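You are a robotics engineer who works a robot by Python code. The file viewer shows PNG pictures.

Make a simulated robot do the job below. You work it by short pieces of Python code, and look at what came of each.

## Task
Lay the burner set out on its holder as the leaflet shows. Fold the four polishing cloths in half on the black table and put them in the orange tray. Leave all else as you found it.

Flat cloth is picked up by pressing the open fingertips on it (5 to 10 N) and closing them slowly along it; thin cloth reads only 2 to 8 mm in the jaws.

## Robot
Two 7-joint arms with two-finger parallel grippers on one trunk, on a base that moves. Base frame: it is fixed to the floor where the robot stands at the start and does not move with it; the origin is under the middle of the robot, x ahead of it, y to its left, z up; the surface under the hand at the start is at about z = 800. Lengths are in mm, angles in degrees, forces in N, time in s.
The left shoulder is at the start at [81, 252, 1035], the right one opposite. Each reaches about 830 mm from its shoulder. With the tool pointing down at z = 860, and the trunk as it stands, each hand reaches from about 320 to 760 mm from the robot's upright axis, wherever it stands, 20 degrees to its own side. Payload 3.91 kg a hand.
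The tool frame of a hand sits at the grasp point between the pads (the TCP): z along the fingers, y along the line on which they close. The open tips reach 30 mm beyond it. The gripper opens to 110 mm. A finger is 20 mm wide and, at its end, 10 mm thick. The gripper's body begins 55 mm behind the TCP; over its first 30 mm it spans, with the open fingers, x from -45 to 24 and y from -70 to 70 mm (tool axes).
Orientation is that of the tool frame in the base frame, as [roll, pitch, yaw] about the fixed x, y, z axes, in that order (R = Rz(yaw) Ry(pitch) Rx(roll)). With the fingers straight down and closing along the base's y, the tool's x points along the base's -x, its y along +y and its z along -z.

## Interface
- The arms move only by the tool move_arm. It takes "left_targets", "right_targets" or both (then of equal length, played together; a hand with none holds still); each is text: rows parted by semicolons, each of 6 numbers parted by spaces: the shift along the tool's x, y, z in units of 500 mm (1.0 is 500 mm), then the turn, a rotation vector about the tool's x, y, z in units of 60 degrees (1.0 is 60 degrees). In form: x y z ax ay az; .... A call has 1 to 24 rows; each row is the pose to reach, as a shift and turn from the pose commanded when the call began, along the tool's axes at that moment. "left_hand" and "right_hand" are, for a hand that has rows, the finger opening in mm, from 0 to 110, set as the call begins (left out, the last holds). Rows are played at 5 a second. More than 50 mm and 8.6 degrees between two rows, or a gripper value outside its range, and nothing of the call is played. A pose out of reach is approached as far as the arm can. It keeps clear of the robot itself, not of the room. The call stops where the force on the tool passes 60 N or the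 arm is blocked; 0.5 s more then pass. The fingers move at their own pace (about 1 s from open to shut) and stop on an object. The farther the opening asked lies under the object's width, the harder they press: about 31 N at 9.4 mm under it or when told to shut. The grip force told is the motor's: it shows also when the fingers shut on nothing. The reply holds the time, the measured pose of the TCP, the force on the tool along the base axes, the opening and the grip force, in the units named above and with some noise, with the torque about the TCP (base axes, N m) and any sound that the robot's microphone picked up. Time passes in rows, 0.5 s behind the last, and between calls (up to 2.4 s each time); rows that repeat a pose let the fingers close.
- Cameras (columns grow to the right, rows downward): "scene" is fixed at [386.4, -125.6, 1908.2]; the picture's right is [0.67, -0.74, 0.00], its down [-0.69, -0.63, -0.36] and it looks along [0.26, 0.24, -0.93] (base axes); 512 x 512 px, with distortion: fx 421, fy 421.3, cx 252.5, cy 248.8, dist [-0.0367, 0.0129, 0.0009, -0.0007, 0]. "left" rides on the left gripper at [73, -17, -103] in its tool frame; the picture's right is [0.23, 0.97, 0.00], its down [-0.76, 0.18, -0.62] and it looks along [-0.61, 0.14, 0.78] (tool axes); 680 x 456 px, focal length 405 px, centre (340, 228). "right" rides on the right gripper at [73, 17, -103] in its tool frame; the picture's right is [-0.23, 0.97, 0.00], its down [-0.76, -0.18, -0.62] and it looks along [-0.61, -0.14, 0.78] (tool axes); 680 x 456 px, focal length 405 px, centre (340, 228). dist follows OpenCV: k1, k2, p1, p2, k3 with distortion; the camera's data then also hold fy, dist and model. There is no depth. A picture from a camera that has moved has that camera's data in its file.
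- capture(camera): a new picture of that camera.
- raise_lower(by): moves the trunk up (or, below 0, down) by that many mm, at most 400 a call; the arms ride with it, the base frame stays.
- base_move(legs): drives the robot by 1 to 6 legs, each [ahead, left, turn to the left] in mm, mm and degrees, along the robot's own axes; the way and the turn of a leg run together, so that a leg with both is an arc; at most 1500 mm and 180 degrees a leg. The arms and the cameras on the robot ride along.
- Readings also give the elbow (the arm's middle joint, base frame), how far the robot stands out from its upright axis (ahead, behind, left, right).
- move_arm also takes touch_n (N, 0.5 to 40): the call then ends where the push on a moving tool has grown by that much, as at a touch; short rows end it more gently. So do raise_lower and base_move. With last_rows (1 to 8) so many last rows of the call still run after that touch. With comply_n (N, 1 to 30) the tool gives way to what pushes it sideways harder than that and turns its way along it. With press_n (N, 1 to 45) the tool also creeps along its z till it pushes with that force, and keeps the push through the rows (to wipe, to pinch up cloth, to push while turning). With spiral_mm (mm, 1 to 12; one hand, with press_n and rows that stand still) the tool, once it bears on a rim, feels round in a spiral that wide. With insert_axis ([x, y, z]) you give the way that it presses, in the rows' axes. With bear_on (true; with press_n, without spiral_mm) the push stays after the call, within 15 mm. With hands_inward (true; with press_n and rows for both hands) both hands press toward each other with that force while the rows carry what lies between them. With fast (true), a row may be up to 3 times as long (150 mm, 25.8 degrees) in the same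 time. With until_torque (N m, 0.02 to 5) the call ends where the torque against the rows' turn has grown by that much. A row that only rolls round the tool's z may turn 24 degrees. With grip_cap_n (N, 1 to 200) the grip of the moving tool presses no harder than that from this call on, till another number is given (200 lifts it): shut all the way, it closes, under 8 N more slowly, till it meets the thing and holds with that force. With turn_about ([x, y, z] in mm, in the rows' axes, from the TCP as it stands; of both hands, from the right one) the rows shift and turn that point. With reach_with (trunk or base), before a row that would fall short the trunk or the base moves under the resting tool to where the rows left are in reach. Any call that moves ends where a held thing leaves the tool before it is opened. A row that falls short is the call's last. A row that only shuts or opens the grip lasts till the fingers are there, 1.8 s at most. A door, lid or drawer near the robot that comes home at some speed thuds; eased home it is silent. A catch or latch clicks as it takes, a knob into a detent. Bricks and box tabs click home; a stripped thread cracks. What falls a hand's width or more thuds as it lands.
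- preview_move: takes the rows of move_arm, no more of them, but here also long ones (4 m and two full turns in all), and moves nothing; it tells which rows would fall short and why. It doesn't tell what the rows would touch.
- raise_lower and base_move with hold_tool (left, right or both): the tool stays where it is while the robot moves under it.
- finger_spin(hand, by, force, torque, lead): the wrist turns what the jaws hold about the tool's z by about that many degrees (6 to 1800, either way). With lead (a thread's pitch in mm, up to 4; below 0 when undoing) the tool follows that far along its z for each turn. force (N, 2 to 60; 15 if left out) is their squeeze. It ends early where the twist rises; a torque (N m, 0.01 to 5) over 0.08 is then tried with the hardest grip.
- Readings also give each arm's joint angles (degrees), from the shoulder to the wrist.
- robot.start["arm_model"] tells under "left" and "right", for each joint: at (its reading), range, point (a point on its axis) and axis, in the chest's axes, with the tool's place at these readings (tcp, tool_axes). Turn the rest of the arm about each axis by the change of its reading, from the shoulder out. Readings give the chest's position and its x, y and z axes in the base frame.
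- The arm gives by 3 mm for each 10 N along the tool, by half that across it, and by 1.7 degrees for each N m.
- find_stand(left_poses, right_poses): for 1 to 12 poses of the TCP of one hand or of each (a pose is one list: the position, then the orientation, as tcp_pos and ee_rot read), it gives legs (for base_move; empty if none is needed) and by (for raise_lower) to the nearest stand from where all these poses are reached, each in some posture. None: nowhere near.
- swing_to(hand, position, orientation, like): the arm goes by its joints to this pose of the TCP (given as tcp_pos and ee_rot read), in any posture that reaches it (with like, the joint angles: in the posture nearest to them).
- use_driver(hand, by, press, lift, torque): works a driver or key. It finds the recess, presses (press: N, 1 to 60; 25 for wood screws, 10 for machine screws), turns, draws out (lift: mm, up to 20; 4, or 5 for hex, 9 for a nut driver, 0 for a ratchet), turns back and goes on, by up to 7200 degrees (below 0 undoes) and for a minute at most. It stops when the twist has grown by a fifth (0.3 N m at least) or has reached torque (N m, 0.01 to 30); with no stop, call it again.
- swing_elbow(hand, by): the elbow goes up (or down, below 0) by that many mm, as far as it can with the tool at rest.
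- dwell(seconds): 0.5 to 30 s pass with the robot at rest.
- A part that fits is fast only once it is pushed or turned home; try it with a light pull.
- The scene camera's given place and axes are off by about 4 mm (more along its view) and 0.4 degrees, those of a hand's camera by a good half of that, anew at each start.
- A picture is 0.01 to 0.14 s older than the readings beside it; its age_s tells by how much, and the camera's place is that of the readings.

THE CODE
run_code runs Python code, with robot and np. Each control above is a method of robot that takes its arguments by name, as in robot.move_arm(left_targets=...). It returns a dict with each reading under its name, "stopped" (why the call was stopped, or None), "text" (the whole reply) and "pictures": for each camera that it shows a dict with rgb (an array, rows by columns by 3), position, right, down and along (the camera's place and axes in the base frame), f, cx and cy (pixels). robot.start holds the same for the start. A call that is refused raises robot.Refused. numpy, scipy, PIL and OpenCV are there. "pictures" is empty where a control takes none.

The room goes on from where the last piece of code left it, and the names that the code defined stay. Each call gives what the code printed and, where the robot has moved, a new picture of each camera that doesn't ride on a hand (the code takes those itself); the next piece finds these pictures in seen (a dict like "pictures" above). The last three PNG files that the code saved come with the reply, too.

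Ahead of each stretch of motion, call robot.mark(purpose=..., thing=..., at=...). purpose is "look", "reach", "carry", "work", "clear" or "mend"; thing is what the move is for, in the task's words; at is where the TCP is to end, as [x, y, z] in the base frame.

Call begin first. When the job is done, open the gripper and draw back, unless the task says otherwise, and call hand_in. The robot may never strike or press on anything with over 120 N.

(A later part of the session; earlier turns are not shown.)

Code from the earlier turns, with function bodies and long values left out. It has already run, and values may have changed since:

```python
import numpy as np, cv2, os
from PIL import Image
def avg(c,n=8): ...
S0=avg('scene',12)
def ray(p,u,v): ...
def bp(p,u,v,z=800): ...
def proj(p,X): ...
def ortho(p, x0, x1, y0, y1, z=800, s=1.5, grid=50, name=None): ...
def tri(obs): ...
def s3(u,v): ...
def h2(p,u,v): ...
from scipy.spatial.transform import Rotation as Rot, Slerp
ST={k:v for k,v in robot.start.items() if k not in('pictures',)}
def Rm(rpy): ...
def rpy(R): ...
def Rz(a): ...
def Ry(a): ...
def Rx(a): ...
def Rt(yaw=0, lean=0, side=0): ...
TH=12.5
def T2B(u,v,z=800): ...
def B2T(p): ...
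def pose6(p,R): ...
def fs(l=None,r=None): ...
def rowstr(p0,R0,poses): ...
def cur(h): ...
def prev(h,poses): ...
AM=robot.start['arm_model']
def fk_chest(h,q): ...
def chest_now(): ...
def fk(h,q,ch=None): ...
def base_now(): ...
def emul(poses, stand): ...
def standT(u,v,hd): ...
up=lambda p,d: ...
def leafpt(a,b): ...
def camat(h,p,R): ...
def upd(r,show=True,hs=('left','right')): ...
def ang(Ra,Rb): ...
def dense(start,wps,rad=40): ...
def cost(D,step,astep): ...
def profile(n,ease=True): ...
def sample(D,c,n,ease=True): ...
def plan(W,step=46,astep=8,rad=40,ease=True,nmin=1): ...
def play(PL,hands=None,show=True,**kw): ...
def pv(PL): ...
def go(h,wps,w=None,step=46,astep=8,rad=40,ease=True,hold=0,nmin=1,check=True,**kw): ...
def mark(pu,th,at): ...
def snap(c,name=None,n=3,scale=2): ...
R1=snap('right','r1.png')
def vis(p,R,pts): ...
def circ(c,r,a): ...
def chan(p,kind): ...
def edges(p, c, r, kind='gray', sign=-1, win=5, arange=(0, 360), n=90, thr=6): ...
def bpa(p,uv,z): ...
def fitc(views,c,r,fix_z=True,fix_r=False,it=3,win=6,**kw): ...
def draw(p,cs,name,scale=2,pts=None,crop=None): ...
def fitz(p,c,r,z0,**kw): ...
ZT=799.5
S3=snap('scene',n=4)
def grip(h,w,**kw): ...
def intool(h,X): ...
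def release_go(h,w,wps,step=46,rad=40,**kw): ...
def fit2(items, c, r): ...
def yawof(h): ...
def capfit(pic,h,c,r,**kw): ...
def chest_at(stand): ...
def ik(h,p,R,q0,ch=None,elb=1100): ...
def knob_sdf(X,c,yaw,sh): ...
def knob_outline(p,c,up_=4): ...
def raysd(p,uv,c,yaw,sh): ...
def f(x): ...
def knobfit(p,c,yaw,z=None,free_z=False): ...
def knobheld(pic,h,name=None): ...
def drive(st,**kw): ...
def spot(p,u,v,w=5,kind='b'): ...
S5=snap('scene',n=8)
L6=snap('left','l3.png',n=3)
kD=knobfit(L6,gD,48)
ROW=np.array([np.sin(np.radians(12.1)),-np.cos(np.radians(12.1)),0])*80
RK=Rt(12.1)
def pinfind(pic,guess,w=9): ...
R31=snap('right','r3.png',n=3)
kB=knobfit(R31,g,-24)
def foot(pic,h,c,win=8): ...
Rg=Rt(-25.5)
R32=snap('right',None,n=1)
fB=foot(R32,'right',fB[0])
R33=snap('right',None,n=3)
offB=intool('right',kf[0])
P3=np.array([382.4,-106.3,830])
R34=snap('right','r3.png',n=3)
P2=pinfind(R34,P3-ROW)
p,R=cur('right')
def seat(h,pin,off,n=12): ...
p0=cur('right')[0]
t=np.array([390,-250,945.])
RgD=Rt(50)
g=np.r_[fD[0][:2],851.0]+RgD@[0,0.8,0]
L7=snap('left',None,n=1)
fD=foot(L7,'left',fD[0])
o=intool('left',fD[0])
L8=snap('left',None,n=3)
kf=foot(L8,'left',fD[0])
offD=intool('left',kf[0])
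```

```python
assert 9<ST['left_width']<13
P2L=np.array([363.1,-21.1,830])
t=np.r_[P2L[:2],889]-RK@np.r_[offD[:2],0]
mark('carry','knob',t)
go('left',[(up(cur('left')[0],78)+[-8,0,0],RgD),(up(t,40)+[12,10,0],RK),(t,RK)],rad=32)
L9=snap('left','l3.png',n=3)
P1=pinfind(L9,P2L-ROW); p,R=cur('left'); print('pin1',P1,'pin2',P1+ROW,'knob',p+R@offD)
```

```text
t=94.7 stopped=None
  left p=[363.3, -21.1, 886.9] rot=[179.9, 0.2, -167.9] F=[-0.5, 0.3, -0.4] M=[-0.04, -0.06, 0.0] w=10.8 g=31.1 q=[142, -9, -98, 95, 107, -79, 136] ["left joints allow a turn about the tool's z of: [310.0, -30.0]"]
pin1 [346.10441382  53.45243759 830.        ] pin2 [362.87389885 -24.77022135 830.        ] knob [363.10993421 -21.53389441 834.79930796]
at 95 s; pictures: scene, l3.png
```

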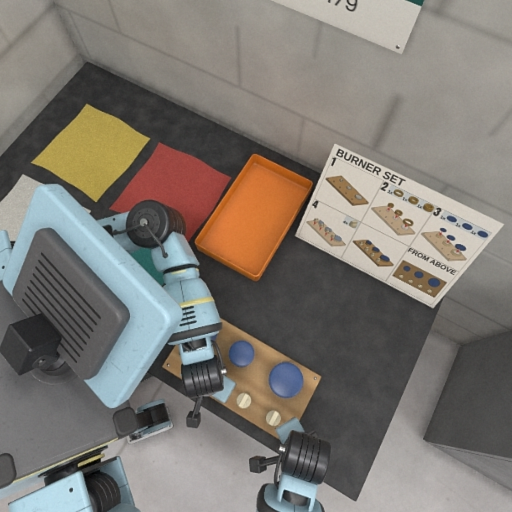

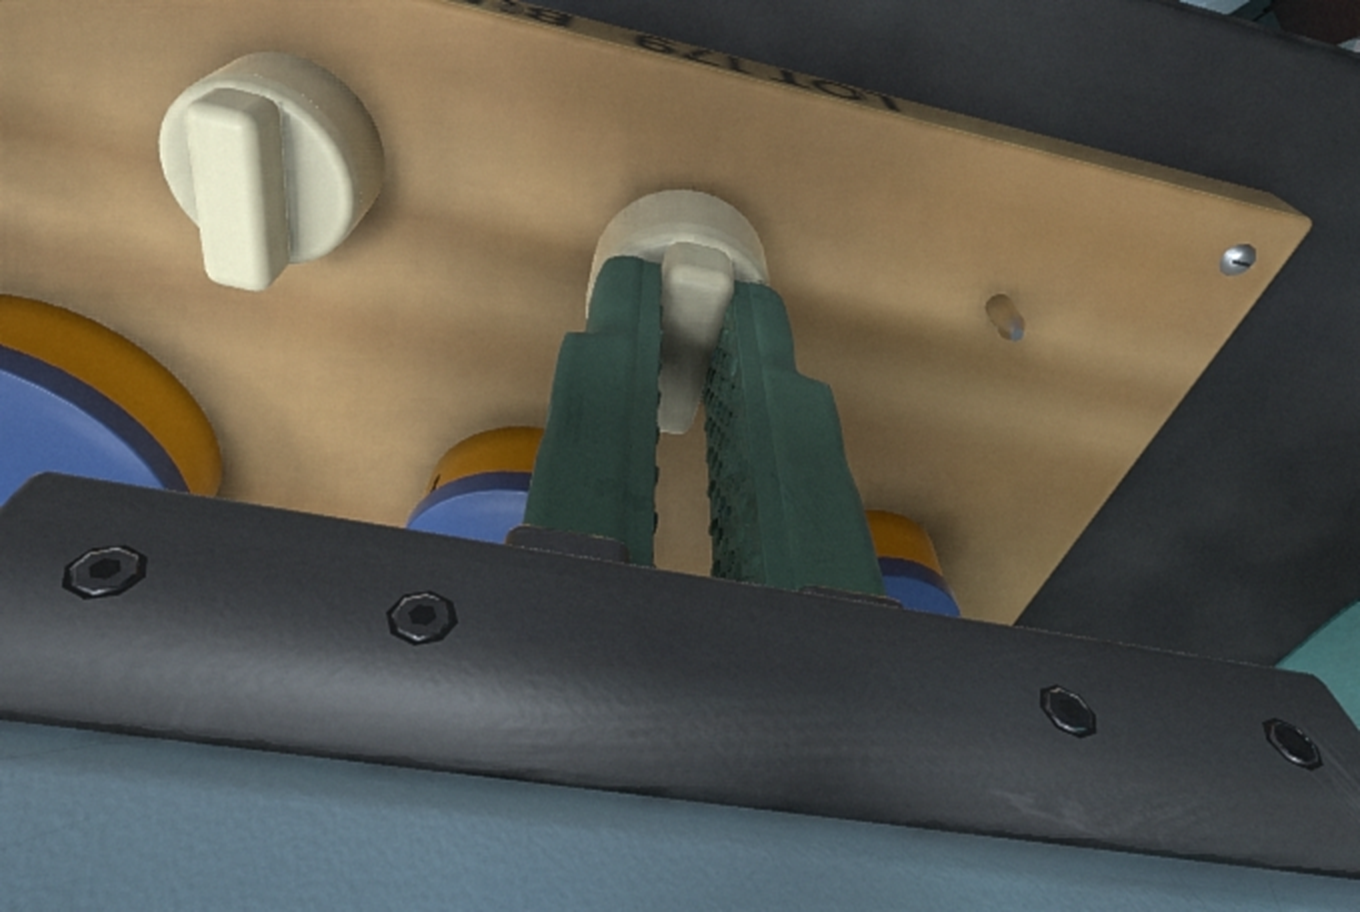

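```python
print('pin1 tip by eye',bp(*h2(L9,1017,334),830))
for z in (816,817.5): print('pin1 foot',z,fitc([L9],[346.5,56,z],3,kind='gray',sign=1,win=4,arange=(160,290),thr=1,fix_r=True))
for z in (816,817.5): print('knobB foot',z,fitc([L9],[380,-100,z],18,kind='b',sign=-1,win=6,arange=(110,215),thr=1,fix_r=True))
print('knobB top',fitc([L9],[380,-100,836.5],17.7,kind='b',sign=-1,win=6,arange=(-130,-50),thr=2,fix_r=True))
draw(L9,[(P1,1.7),([346.4,56.8,830],1.7),([346.4,56.8,816],3)],'d.png',scale=16,crop=(480,135,530,180))
draw(L9,[([379.9,-99.3,816.5],18),([379.9,-99.3,836.5],18)],'c.png',scale=7,crop=(65,15,205,155))
```

```text
pin1 tip by eye [346.3161394   53.54680042 830.        ]
pin1 foot 816 (array([346.64,  53.61, 816.  ]), 3, 90, 0.03)
pin1 foot 817.5 (array([346.19,  52.7 , 817.5 ]), 3, 90, 0.04)
knobB foot 816 (array([ 379.81, -103.93,  816.  ]), 18, 90, 0.23)
knobB foot 817.5 (array([ 379.25, -103.57,  817.5 ]), 18, 90, 0.25)
knobB top (array([ 381.06, -101.11,  836.5 ]), 17.7, 68, 0.44)
at 95 s; pictures: d.png, c.png
```

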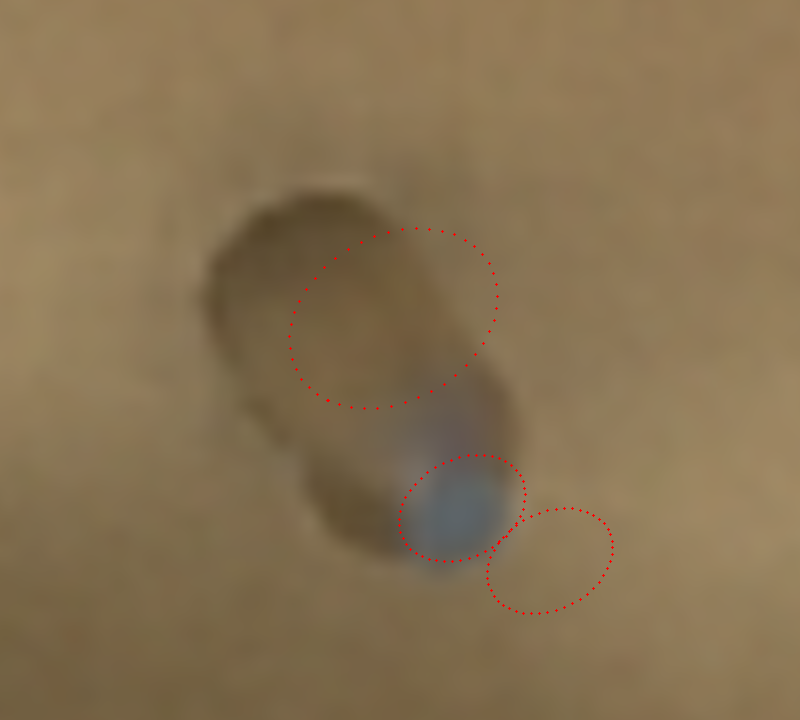

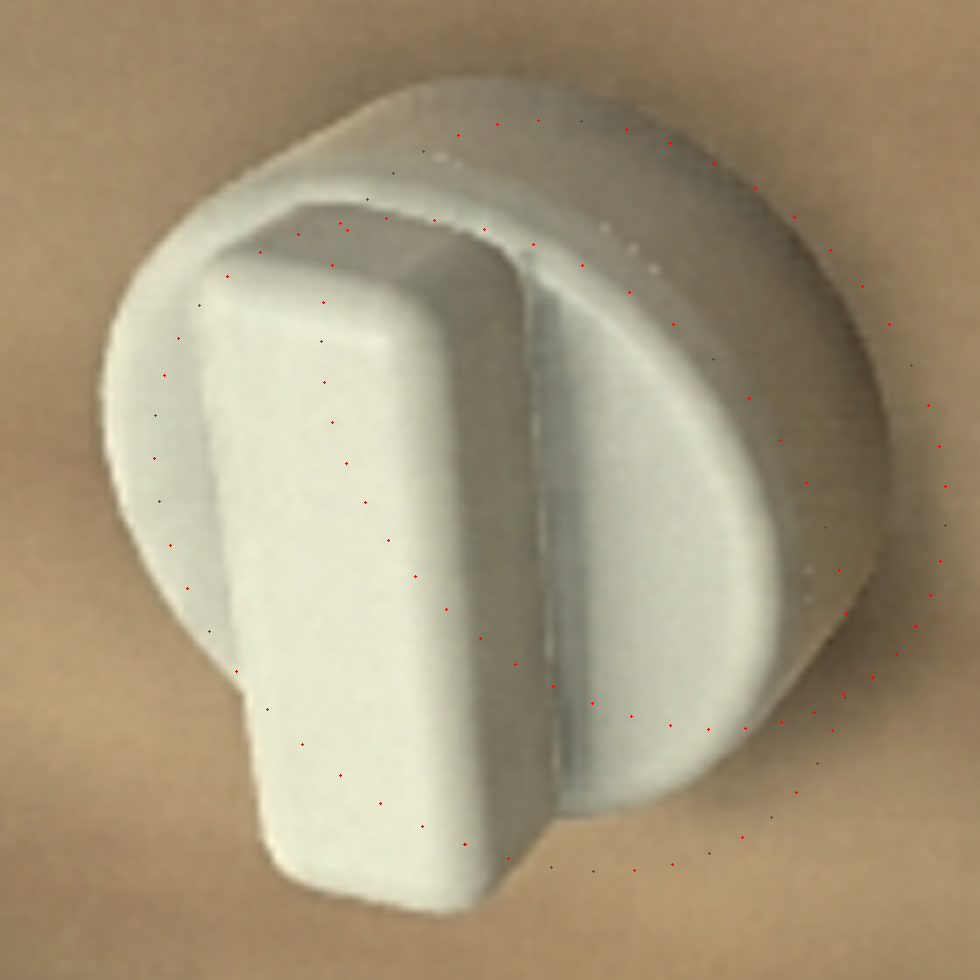

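```python
def seat(h,pin,off,n=12):
    p,R=cur(h); t=np.r_[p[:2]+(pin-(p+R@off))[:2],861]
    mark('carry','knob',up(t,8))
    go(h,[(np.r_[t[:2],p[2]-1.5],R),(t,R)],step=4,rad=1.5,touch_n=n,ease=False)
    p,R=cur(h); print('foot z',(p+R@off).round(1))
seat('left',np.array([363.0,-24.9,830]),offD)
L10=snap('left','l3.png',n=2)
print(pinfind(L10,[346.3,53.5,830]))
```

```text
t=96.8 stopped=stopped in row 7 (left hand): the force on the tool changed by as much as was asked; the commanded pose now lies on the row's line, as far along as the tool got
  left p=[363.2, -24.0, 869.4] rot=[-180.0, 0.2, -167.9] F=[-0.4, 0.0, 0.6] M=[-0.01, -0.05, 0.01] w=10.8 g=31.1 q=[140, -9, -99, 94, 105, -78, 136] ["left joints allow a turn about the tool's z of: [310.0, -20.0]", "stopped in row 7 (left hand): the force on the tool changed by as much as was asked; the commanded pose now lies on the row's line, as far along as the tool got"]
foot z [363.  -24.5 817.3]
[346.2015742   52.95136898 830.        ]
at 97 s; pictures: scene, l3.png
```

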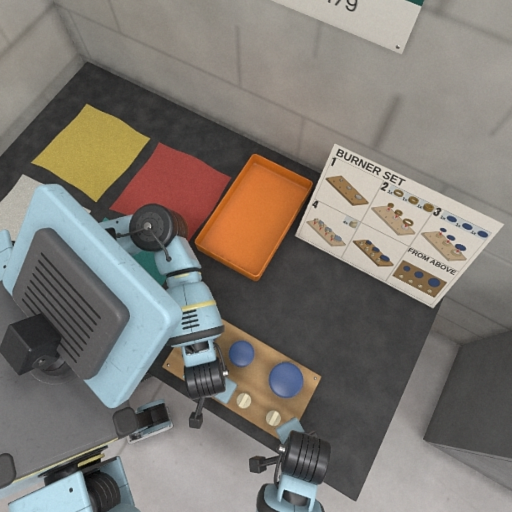

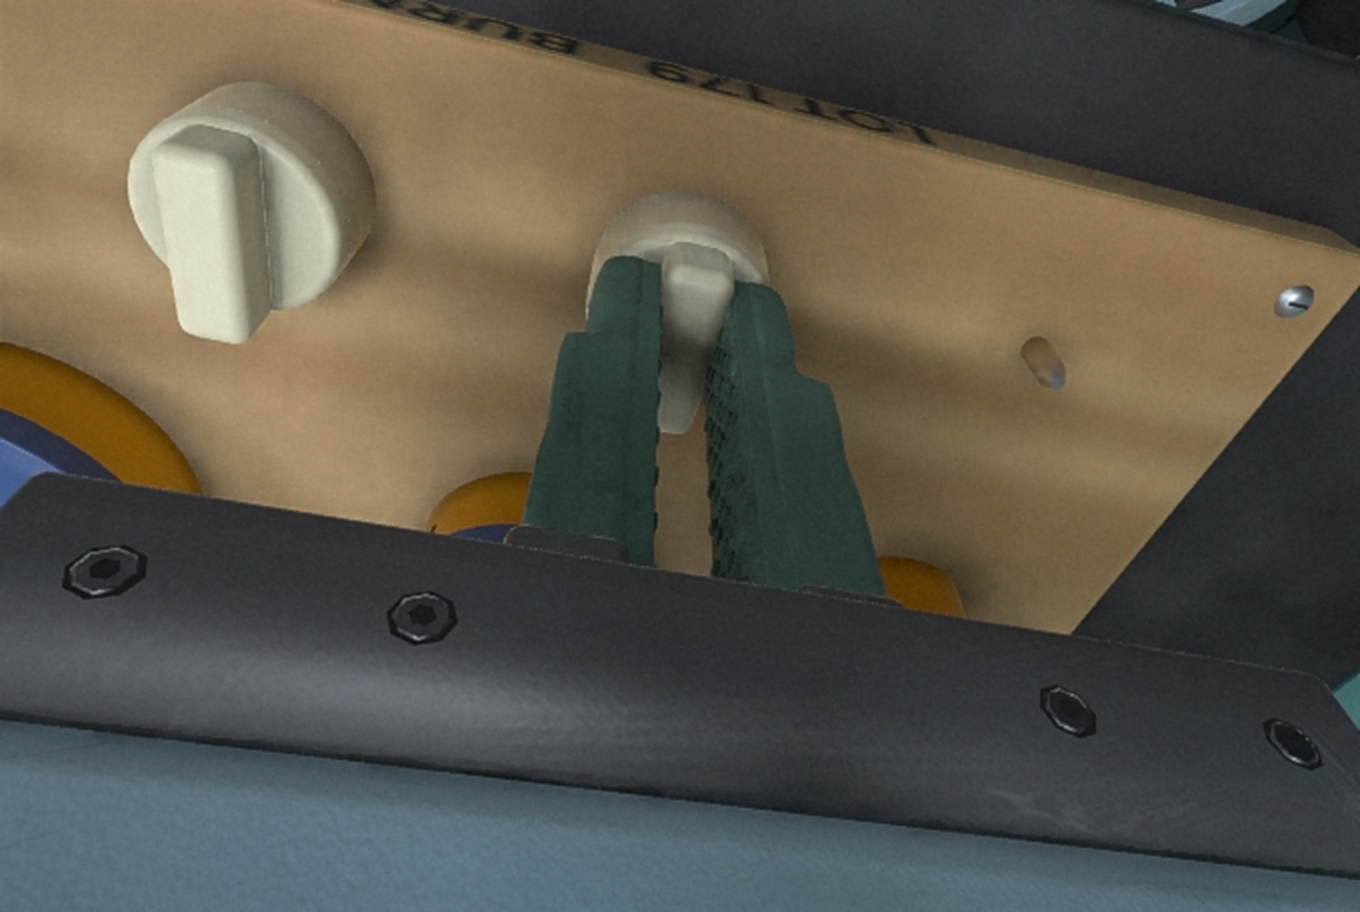

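```python
p0=cur('left')[0]; g=np.array([530.5,244.5,851.3]); yw=None
for y in (58,55,52,49,46):
    Rg=Rt(y); W=[(up(p0,48),RK),(up(g,60)+[-14,-25,0],Rt(y-6)),(up(g,38),Rg),(g,Rg)]
    t=pv(plan({'left':W},rad=25)); print(y,t[:150])
    if 'every row' in t: yw=y; break
mark('reach','knob',up(g,38))
release_go('left',36,W[:-1],rad=25)
L11=snap('left','l3.png',n=3)
kC=knobfit(L11,g,58); fC=foot(L11,'left',kC[0]); print(kC,fC)
```

```text
58 every row is in reach
t=99.7 stopped=None
  left p=[530.0, 244.9, 888.2] rot=[-179.9, 0.0, -122.2] F=[-0.6, 0.6, 0.0] M=[-0.08, -0.07, 0.0] w=36.0 g=0.0 q=[147, 46, -107, 127, 102, -80, 159] ["left joints allow a turn about the tool's z of: [330.0, -10.0]"]
(array([530.46, 245.82, 799.5 ]), np.float64(56.0), 0.73) (array([529.77, 245.39, 799.5 ]), 18, 90, 0.0)
at 100 s; pictures: scene, l3.png
```

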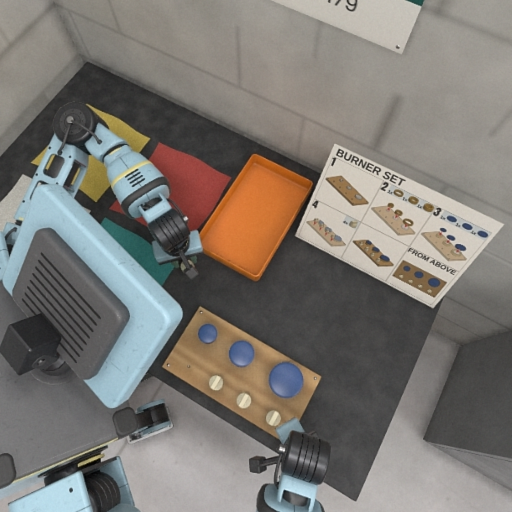

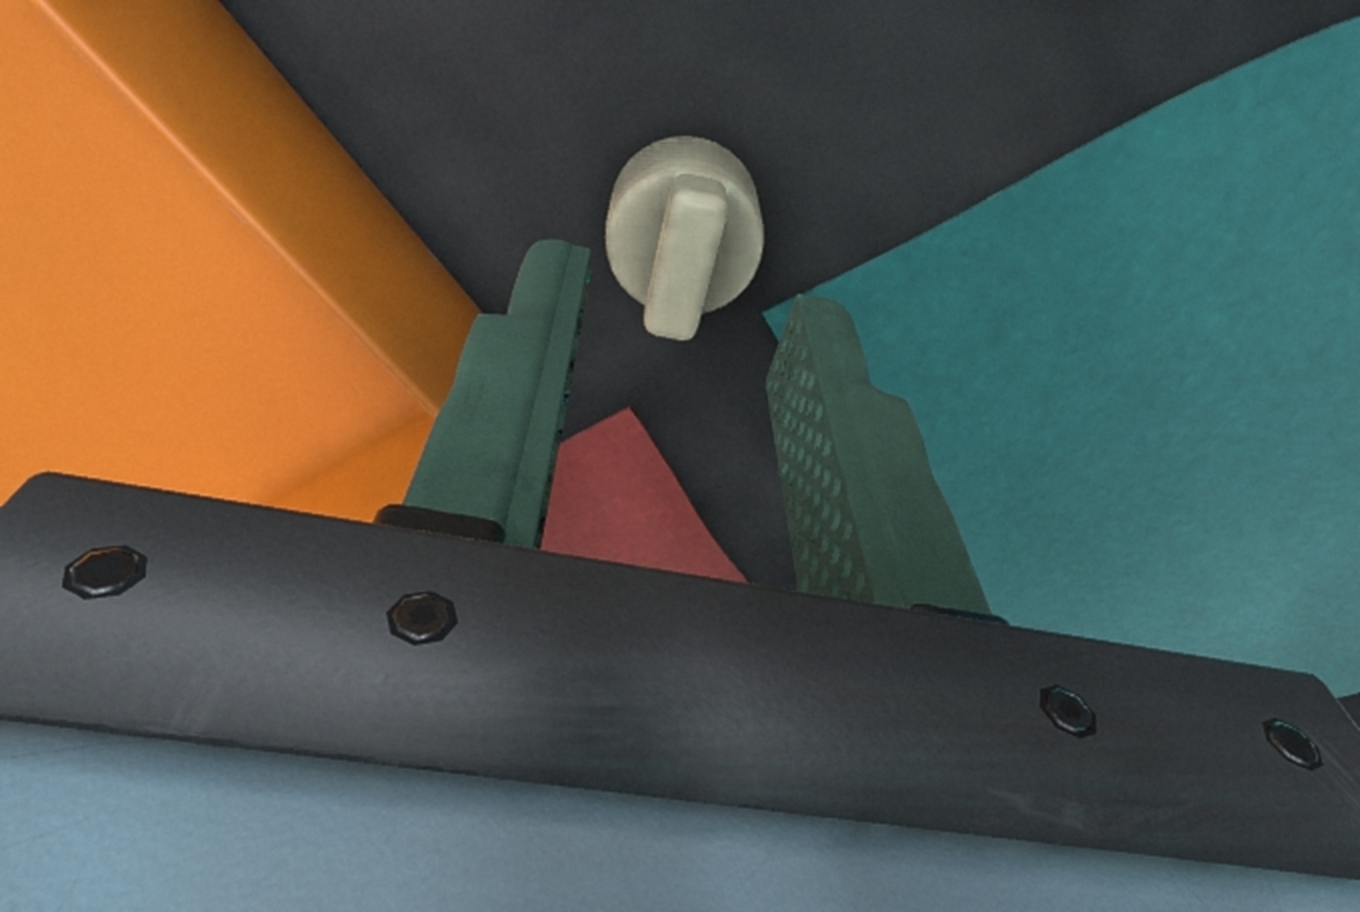

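```python
Rg=Rt(57); g=np.r_[fC[0][:2],851.3]+Rg@[0,0.6,0]
mark('reach','knob',g)
go('left',[(g,Rg)],step=20)
L12=snap('left',None,n=1); fC=foot(L12,'left',fC[0]); o=intool('left',fC[0]); print(fC,o)
assert np.linalg.norm(o[:2])<3
grip('left',0)
L13=snap('left',None,n=3); kf=foot(L13,'left',fC[0]); offC=intool('left',kf[0]); print(kf,offC)
assert 9<ST['left_width']<13
P1L=np.array([346.3,53.3,830])
t=np.r_[P1L[:2],889]-RK@np.r_[offC[:2],0]
mark('carry','knob',t)
go('left',[(up(cur('left')[0],68)+[-6,-4,0],Rg),(up(t,32)+[8,10,0],RK),(t,RK)],rad=30)
L14=snap('left','l3.png',n=3)
def screw(pic,guess):
    return fitc([pic],np.r_[guess[:2],817],3.8,kind='blue',sign=-1,win=7,thr=2)
s0=bp(*h2(L9,1238,260),817)
print([screw(pic,s0) for pic in (L9,L10,L14)])
print('knobD foot',fitc([L14],[363,-24.7,816.5],18,kind='b',sign=-1,win=6,arange=(110,215),thr=1,fix_r=True))
p,R=cur('left'); print('knob',p+R@offC)
```

```text
t=100.6 stopped=None
  left p=[529.9, 245.1, 852.2] rot=[-179.9, -0.1, -122.7] F=[-0.2, 0.2, 0.1] M=[-0.02, -0.02, 0.01] w=36.0 g=0.1 q=[143, 46, -110, 128, 97, -77, 160] ["left joints allow a turn about the tool's z of: [330.0, -10.0]"]
(array([529.68, 245.5 , 799.5 ]), 18, 90, 0.04) [-0.30972992  0.49320589 52.69875914]
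t=101.3 stopped=None
  left p=[529.7, 245.6, 851.9] rot=[-179.9, -0.1, -122.7] F=[-0.4, 0.2, 0.1] M=[-0.03, -0.04, 0.0] w=10.8 g=31.4 q=[143, 46, -110, 128, 97, -77, 160] ["left joints allow a turn about the tool's z of: [330.0, -10.0]"]
(array([530.46, 245.07, 799.5 ]), 18, 90, 0.08) [-0.05603719 -0.83441898 52.40151815]
t=103.5 stopped=None
  left p=[345.8, 53.8, 888.9] rot=[180.0, 0.1, -167.9] F=[-0.5, 0.2, -0.1] M=[-0.03, -0.06, 0.0] w=10.8 g=30.9 q=[144, 0, -97, 114, 106, -76, 146] ["left joints allow a turn about the tool's z of: [320.0, -30.0]"]
[(array([314.  ,  94.78, 817.  ]), np.float64(3.81), 90, 0.11), (array([313.94,  94.6 , 817.  ]), np.float64(3.83), 90, 0.14), (array([313.53,  95.45, 817.  ]), np.float64(3.72), 90, 0.08)]
knobD foot (array([364.45, -25.56, 816.5 ]), 18, 90, 0.23)
knob [346.11912781  53.01503679 836.49865946]
at 104 s; pictures: scene, l3.png
```

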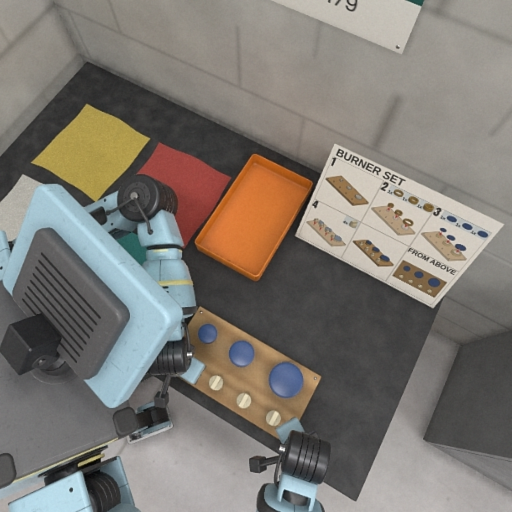

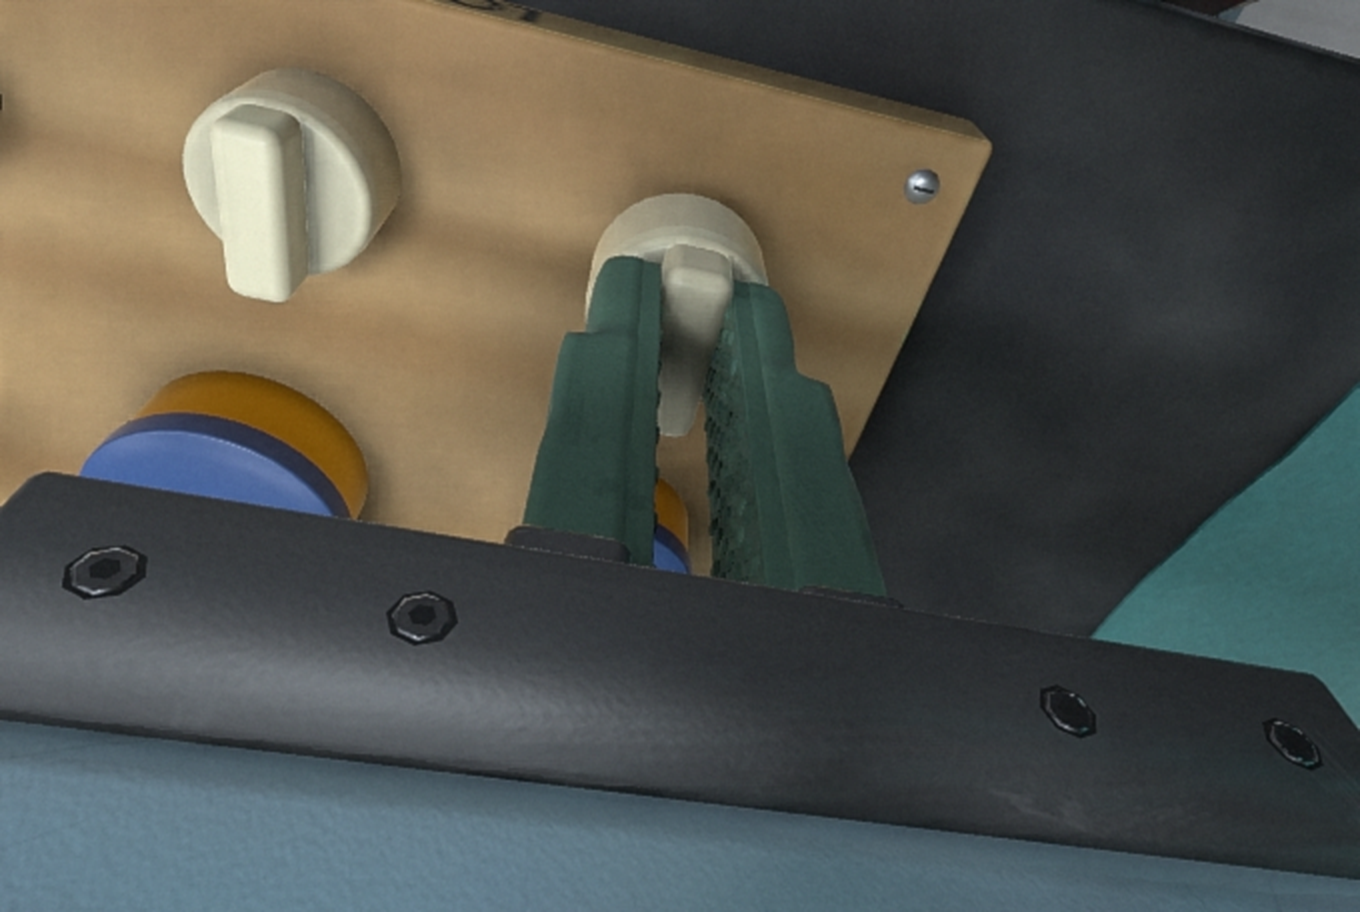

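```python
seat('left',np.array([346.3,53.5,830]),offC)
L15=snap('left','l3.png',n=2)
```

```text
t=105.5 stopped=stopped in row 7 (left hand): the force on the tool changed by as much as was asked; the commanded pose now lies on the row's line, as far along as the tool got
  left p=[345.6, 54.3, 869.5] rot=[180.0, 0.1, -167.9] F=[0.1, 0.3, 0.8] M=[-0.06, 0.01, 0.01] w=10.8 g=30.7 q=[142, 0, -99, 114, 104, -75, 147] ["left joints allow a turn about the tool's z of: [320.0, -30.0]", "stopped in row 7 (left hand): the force on the tool changed by as much as was asked; the commanded pose now lies on the row's line, as far along as the tool got"]
foot z [345.9  53.5 817.1]
at 106 s; pictures: scene, l3.png
```

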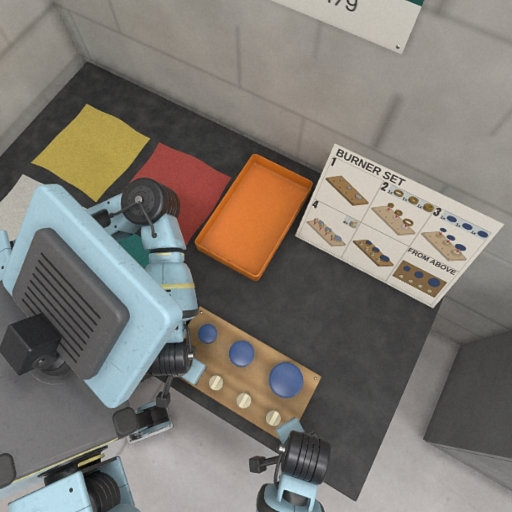

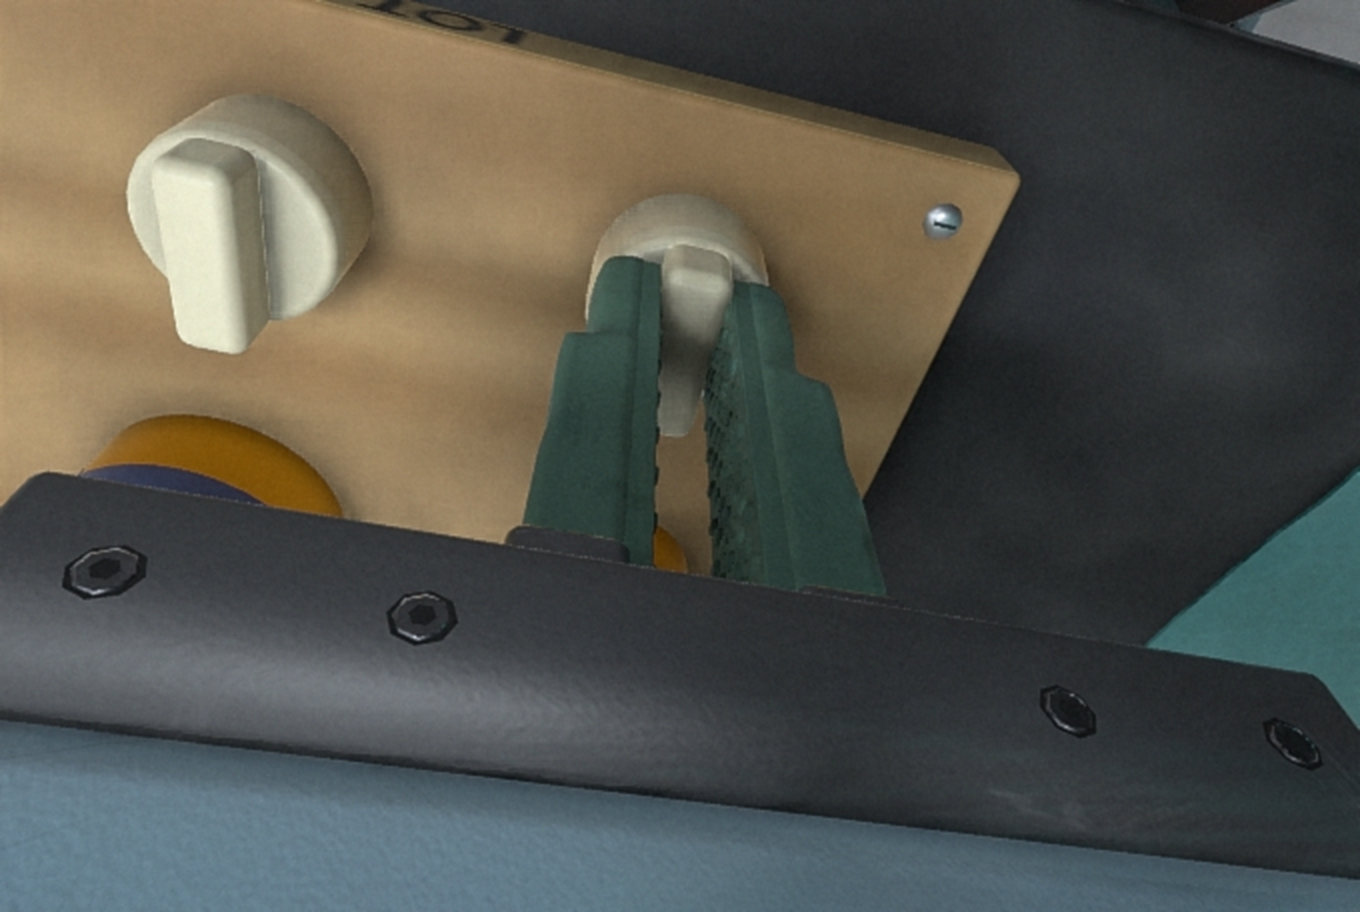

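```python
SOFF=np.array([-4.3,-9.3,0])
def fixs(p):
    q=dict(p); q['position']=np.array(p['position'])+SOFF; return q
def orthoT(p,u0,u1,v0,v1,z=801,s=2,grid=50,name=None,pts=None):
    if 'dist' in p: p=fixs(p)
    q=dict(p); Q=Rz(-TH)
    for k in('position','right','down','along'): q[k]=Q@np.array(p[k])
    o=ortho(q,u0,u1,v0,v1,z,s,grid)
    if pts is not None:
        for a in pts: cv2.drawMarker(o,(int((v1-a[1])*s),int((u1-a[0])*s)),(255,0,255),0,12,1)
    if name: Image.fromarray(o).save(name)
    return o
S6=snap('scene',n=6)
a=orthoT(S0,280,1030,-120,860,s=1.5); b=orthoT(S5,280,1030,-120,860,s=1.5); c=orthoT(S3,280,1030,-120,860,s=1.5)
Image.fromarray(a).save('o.png'); Image.fromarray(orthoT(S6,280,1030,-120,860,s=1.5)).save('c.png')
print('tray rim',[B2T(bp(fixs(S0),*s3(u,v)[1:],850)) for u,v in((757,460),(940,542),(775,845),(582,728))])
print('tray L6 corner',B2T(bp(*h2(L6,305,222),850)),'R1',B2T(bp(*h2(R1,388,318),850)),B2T(bp(*h2(R1,948,198),850)))
```

```text
tray rim [array([954.8, 138.7, 850. ]), array([962.5, -59.2, 850. ]), array([621.7, -71.2, 850. ]), array([630.2, 134. , 850. ])]
tray L6 corner [950.8 133.6 850. ] R1 [633.3 -63.1 850. ] [634.9 131.3 850. ]
at 106 s; pictures: o.png, c.png
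```

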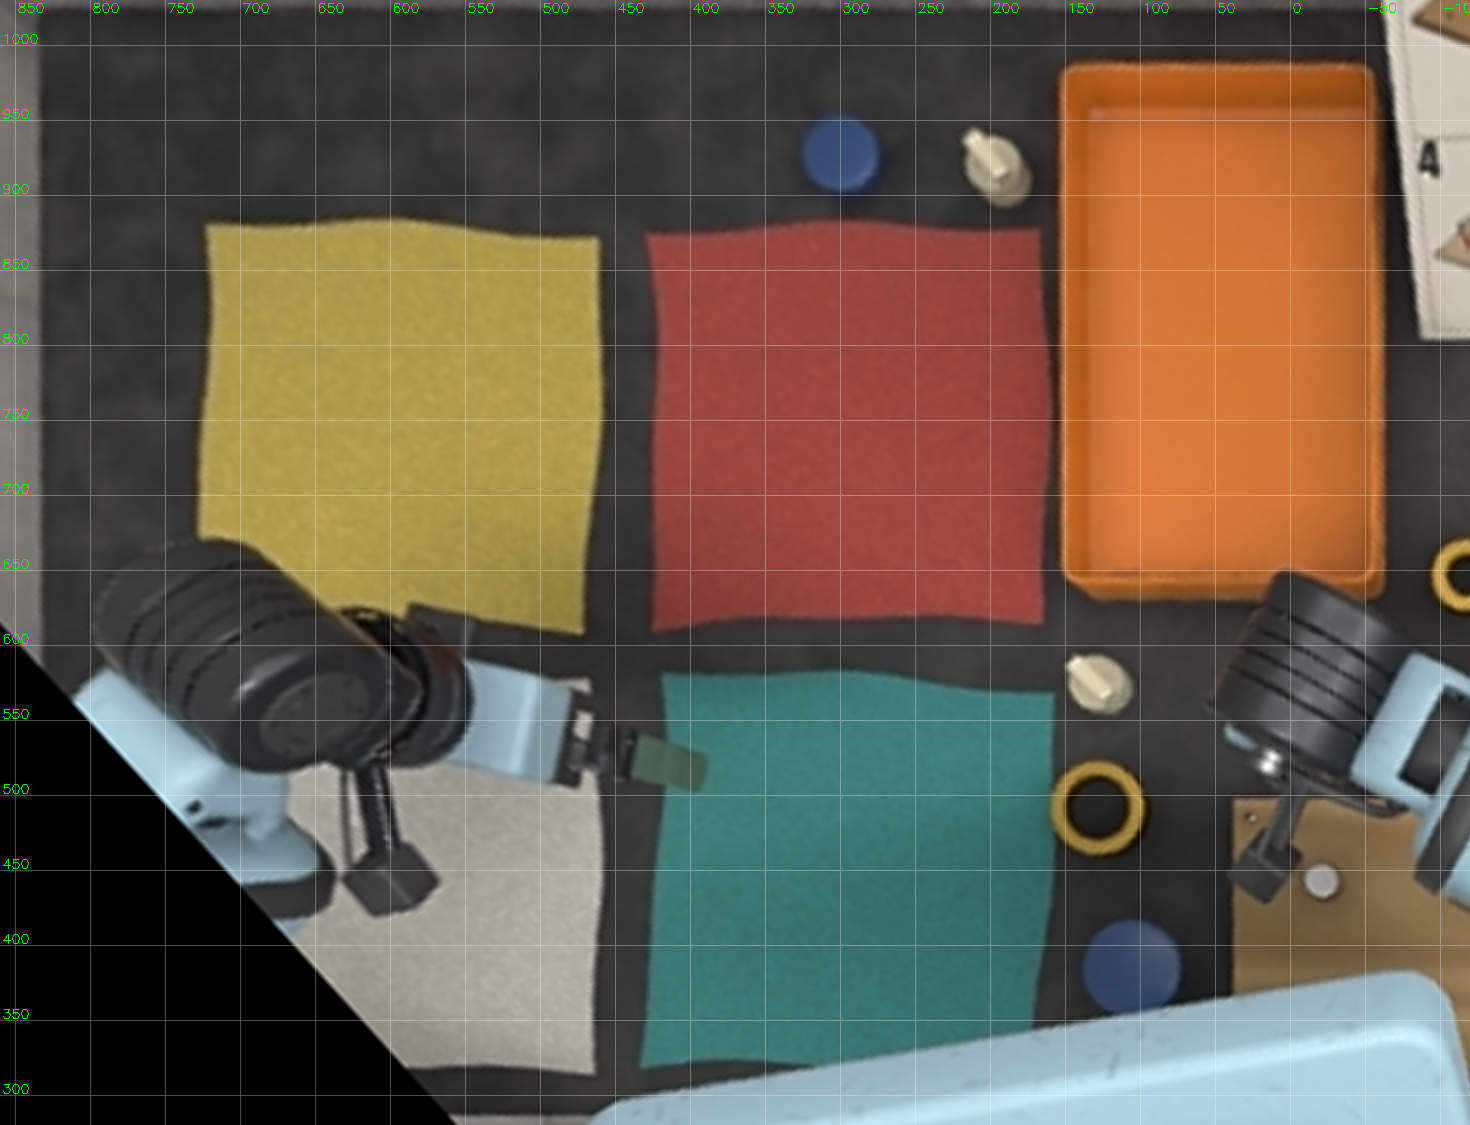

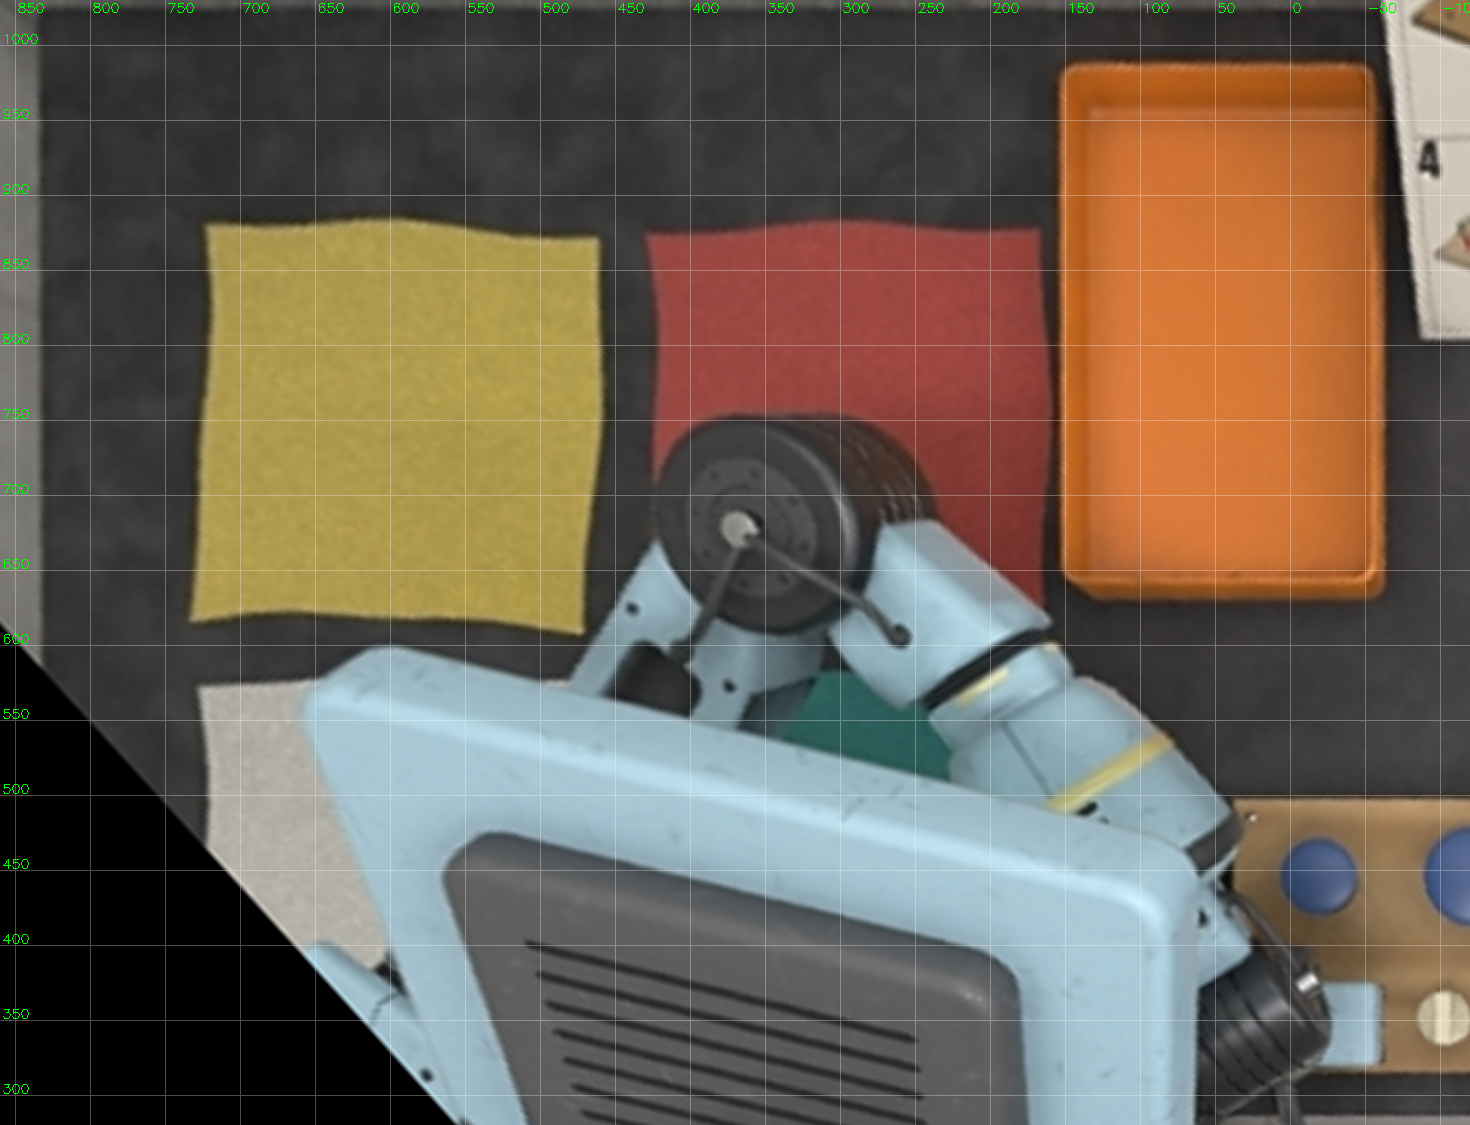

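```python
def onu(p,u,v,U=1025):
    o,d=ray(p,u,v); n=T2B(1,0,0); return B2T(o+d*(U-o@n)/(d@n))
print('wall corner',onu(*s3(165,15)),onu(*s3(235,160)))
def TP(u,v,ztip,yaw=0,lean=0,side=0):
    # pose whose fingertip middle is at table coords (u,v,ztip)
    R=Rt(TH+yaw,lean,side); return (T2B(u,v,ztip)-R@[0,0,30],R)
def prev2(Lp,Rp_,stand=None):
    if stand is not None: Lp=emul(Lp,stand); Rp_=emul(Rp_,stand)
    try: return robot.preview_move(left_targets=rowstr(*cur('left'),Lp),right_targets=rowstr(*cur('right'),Rp_))['text']
    except Exception as e: return str(e)
def foldposes(uf,un,vc,half,l0=5,l1=35):
    return [[TP(uf,vc+s*half,880,0,l0),TP(uf,vc+s*half,800,0,l0),TP((uf+un)/2,vc+s*half,900,0,20),TP(un,vc+s*half,806,0,l1),TP((uf+un)/2,vc+s*half,802,0,0)] for s in(1,-1)]
for half in (95,85,75):
    print('red',half,prev2(*foldposes(866,630,297,half,0),standT(210,297,0))[:400])
for ub in (-90,-60,-30):
    print('teal',ub,prev2(*foldposes(566,330,295,85,0),standT(ub,295,0))[:400])
for st in [(200,-20,-10),(205,-10,-8),(190,-20,-15)]:
    Lp=[TP(800,100,950,-20),TP(862,110,930,-90),TP(862,-25,810,-90)]; Rp_=[TP(740,-60,950,-20),TP(685,110,930,-90),TP(685,-25,810,-90)]
    print('tray',st,prev2(Lp,Rp_,standT(*st))[:400])
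```

```text
wall corner [1025.   860.2 1016.8] [1025.   861.1  832.4]
red 95 every row is in reach
red 85 every row is in reach
red 75 every row is in reach
teal -90 every row is in reach
teal -60 right hand would fall short: row 4 (row 4: joint 4 at its end (1 is at the shoulder); short by 11.0 mm and 1.0 degrees; another posture of the arm reaches the last pose; with reach_with the robot looks for a place from which the rows are in reach)
teal -30 left hand would fall short: row 4 (row 4: joint 4 at its end (1 is at the shoulder); short by 34.0 mm and 3.0 degrees; another posture of the arm reaches the last pose; with reach_with the robot looks for a place from which the rows are in reach)
right hand would fall short: row 4 (row 4: joint 4 at its end (1 is at the shoulder); short by 43.0 mm and 4.0 degrees; another posture of the arm reache
tray (200, -20, -10) right hand would fall short: row 2, 3 (row 2: the arm would meet the robot's body; short by 97.0 mm and 38.0 degrees; another posture of the arm reaches the last pose; with reach_with the robot looks for a place from which the rows are in reach)
tray (205, -10, -8) right hand would fall short: row 2 (row 2: the arm would meet the robot's body; short by 59.0 mm and 23.0 degrees; another posture of the arm reaches the last pose; with reach_with the robot looks for a place from which the rows are in reach)
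tray (190, -20, -15) right hand would fall short: row 2, 3 (row 2: the arm would meet the robot's body; short by 174.0 mm and 67.0 degrees; another posture of the arm reaches the last pose; with reach_with the robot looks for a place from which the rows are in reach)
at 106 s; pictures: scene
```

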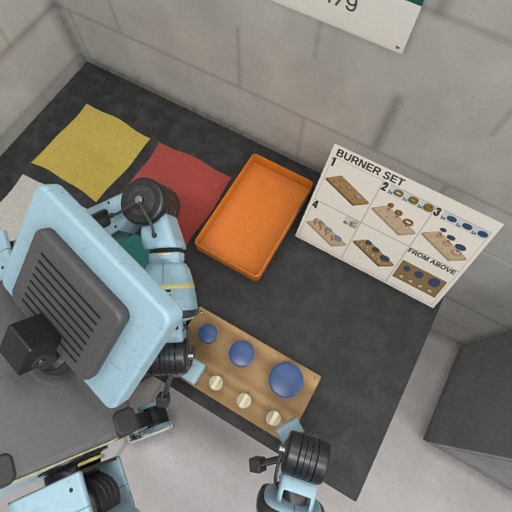

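```python
def jac(h,q,ch):
    c,C=ch; m=AM[h]; R=np.eye(3); t=np.zeros(3); A=[];Pn=[]
    for i in range(7):
        a=np.array(m['axis'][i],float); a/=np.linalg.norm(a); p=np.array(m['point'][i],float)
        Pn.append(c+C@(R@p+t)); A.append(C@R@a)
        Ri=Rot.from_rotvec(a*np.radians(q[i]-m['at'][i])).as_matrix(); t=R@(p-Ri@p)+t; R=R@Ri
    p=c+C@(R@np.array(m['tcp'])+t); RR=C@R@np.array(m['tool_axes']).T
    J=np.array([np.r_[np.cross(a,p-x),a*300] for a,x in zip(A,Pn)]).T
    return p,RR,J,Pn
def follow(h,q,poses,ch,Wt=np.ones(7),sub=4):
    q=np.array(q,float); out=[]
    for pt,Rt_ in poses:
        p0,R0,_,_=jac(h,q,ch); rv=Rot.from_matrix(Rt_@R0.T).as_rotvec()
        n=max(2,int(max(np.linalg.norm(pt-p0)/15,np.degrees(np.linalg.norm(rv))/4)))
        for s in np.linspace(0,1,n+1)[1:]:
            for _ in range(2):
                p,R,J,Pn=jac(h,q,ch); e=np.r_[p0+(pt-p0)*s-p,300*Rot.from_matrix(Rot.from_rotvec(rv*s).as_matrix()@R0@R.T).as_rotvec()]
                Jw=J*Wt; q=q+np.degrees(Wt*(Jw.T@np.linalg.solve(Jw@Jw.T+25*np.eye(6),e)))
        out.append((q.copy(),jac(h,q,ch)[3][3],np.linalg.norm(jac(h,q,ch)[0]-pt)))
    return out
data=[('right',[[142,6,-87,79,-73,98,-105],[140,32,-95,80,-89,92,-111],[126,30,-96,68,-86,86,-129],[125,28,-95,58,-86,87,-137],[135,71,-94,140,-82,92,-104],[131,71,-96,140,-88,89,-103],[132,32,-93,92,-82,91,-96],[128,32,-97,93,-87,85,-83],[134,25,-92,128,-82,86,-70],[130,0,-90,97,-84,89,-123],[131,45,-90,137,-83,90,-96],[129,54,-90,104,-86,92,-122],[133,70,-88,140,-81,94,-103],[131,0,-88,117,-84,88,-112]]),
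('left',[[144,62,-100,72,97,-100,26],[135,58,-103,64,97,-89,21],[130,58,-103,63,96,-85,20],[138,12,-94,111,103,-84,63],[137,44,-107,56,102,-89,82],[142,-9,-98,95,107,-79,136],[147,46,-107,127,102,-80,159],[144,0,-97,114,106,-76,146]])]
ch=chest_now()
for h,Q in data:
    for a,b in zip(Q[:-1],Q[1:]):
        p,R,pts=fk(h,b,ch); (q,el,e),=follow(h,a,[(p,R)],ch); print(h,(q-b).round().astype(int),(el-pts[3]).round())
print('wheel',Rz(-base_now()[2])@(bp(fixs(S6),170,415,80)-np.r_[base_now()[:2],0]),Rz(-base_now()[2])@(bp(fixs(S6),120,425,200)-np.r_[base_now()[:2],0]))
```

```text
right [0 0 0 0 0 0 0] [-0.  0.  1.]
right [ 0  0 -1  0  1  0  0] [0. 0. 2.]
right [ 0  0 -1  0  1  0  0] [0. 0. 2.]
right [-1  0  1  0  0  0  0] [ 0. -0. -2.]
right [ 1  0 -1  0  0  0  0] [-0.  0.  1.]
right [0 0 0 0 0 0 0] [-0.  0.  1.]
right [0 0 1 0 0 0 0] [-0. -0. -2.]
right [0 0 0 0 0 0 0] [ 0. -0. -2.]
right [ 1  0 -1  0  1 -1  0] [-0.  0.  4.]
right [ 1  0 -1  0  0 -1  0] [-0.  0.  4.]
right [ 1  0 -1  0  0 -1  0] [-0.  0.  3.]
right [0 0 0 0 0 0 0] [ 0. -0. -1.]
right [0 0 0 0 0 0 0] [ 0. -0. -0.]
left [-1  0  1  0  0  0  0] [ 0.  0. -1.]
left [ 1  0 -1  0  1  0  0] [ 0. -0.  2.]
left [-1  0  1  0 -1 -1  0] [ 1. -0. -4.]
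left [-1  0  2  0 -1 -1  0] [ 0.  0. -3.]
left [-2  0  1  0 -2 -2  0] [ 3. -0. -8.]
left [ 3 -1 -3  0  1  2  0] [-3. -1. 10.]
left [-1  0  1  0 -1 -1  0] [ 2. -0. -7.]
wheel [ 112.0711072  -108.76082042   80.        ] [-52.54243556 -73.73166989 200.        ]
at 106 s; pictures: none, as the robot has not moved
```

```python
ch_low=chest_now(); base_low=base_now()
mark('clear','knob',up(cur('left')[0],190))
grip('left',50)
upd(robot.raise_lower(by=190))
print(ST['chest position'],ST['chest axes'],ST['trunk travel left (down, up)'],ST['stands out'],ST['left_elbow'],ST['right_elbow'])
c,C=chest_now(); b=base_now(); print('shoulder in robot frame',Rz(-b[2])@(c+C@[20,252,0]-[b[0],b[1],0]))
S7=snap('scene',n=4); L16=snap('left','l3.png',n=2); R36=snap('right','r3.png',n=2)
```

```text
t=106.3 stopped=None
  left p=[345.6, 54.4, 869.5] rot=[180.0, 0.1, -167.9] F=[-0.2, 0.3, 0.2] M=[-0.04, -0.03, 0.01] w=49.9 g=0.1 q=[142, 0, -99, 114, 104, -75, 147] ["left joints allow a turn about the tool's z of: [320.0, -30.0]"]
t=109.3 stopped=None
  left p=[345.9, 54.1, 1057.9] rot=[180.0, 0.0, -168.0] F=[-0.3, -0.2, 0.2] M=[0.04, -0.04, 0.0] w=49.9 g=0.1 q=[108, 3, -90, 106, 93, -90, 139]
  right p=[390.3, -250.6, 1132.8] rot=[-179.9, 0.1, 160.2] F=[-0.2, -0.2, 0.2] M=[0.04, -0.03, -0.01] w=40.0 g=0.1 q=[96, 53, -62, 97, -93, 112, -141] 
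[88.9, 239.9, 1235.3] [[0.8879, -0.3864, -0.2497], [0.3991, 0.9169, 0.0002], [0.2289, -0.0998, 0.9683]] [-484.0, 30.0] [530.0, 280.0, 310.0, 580.0] [506.9, 318.0, 1248.9] [110.0, -315.9, 1212.0]
shoulder in robot frame [  27.4548854   255.73418839 1230.3564    ]
at 109 s; pictures: scene, l3.png, r3.png
```

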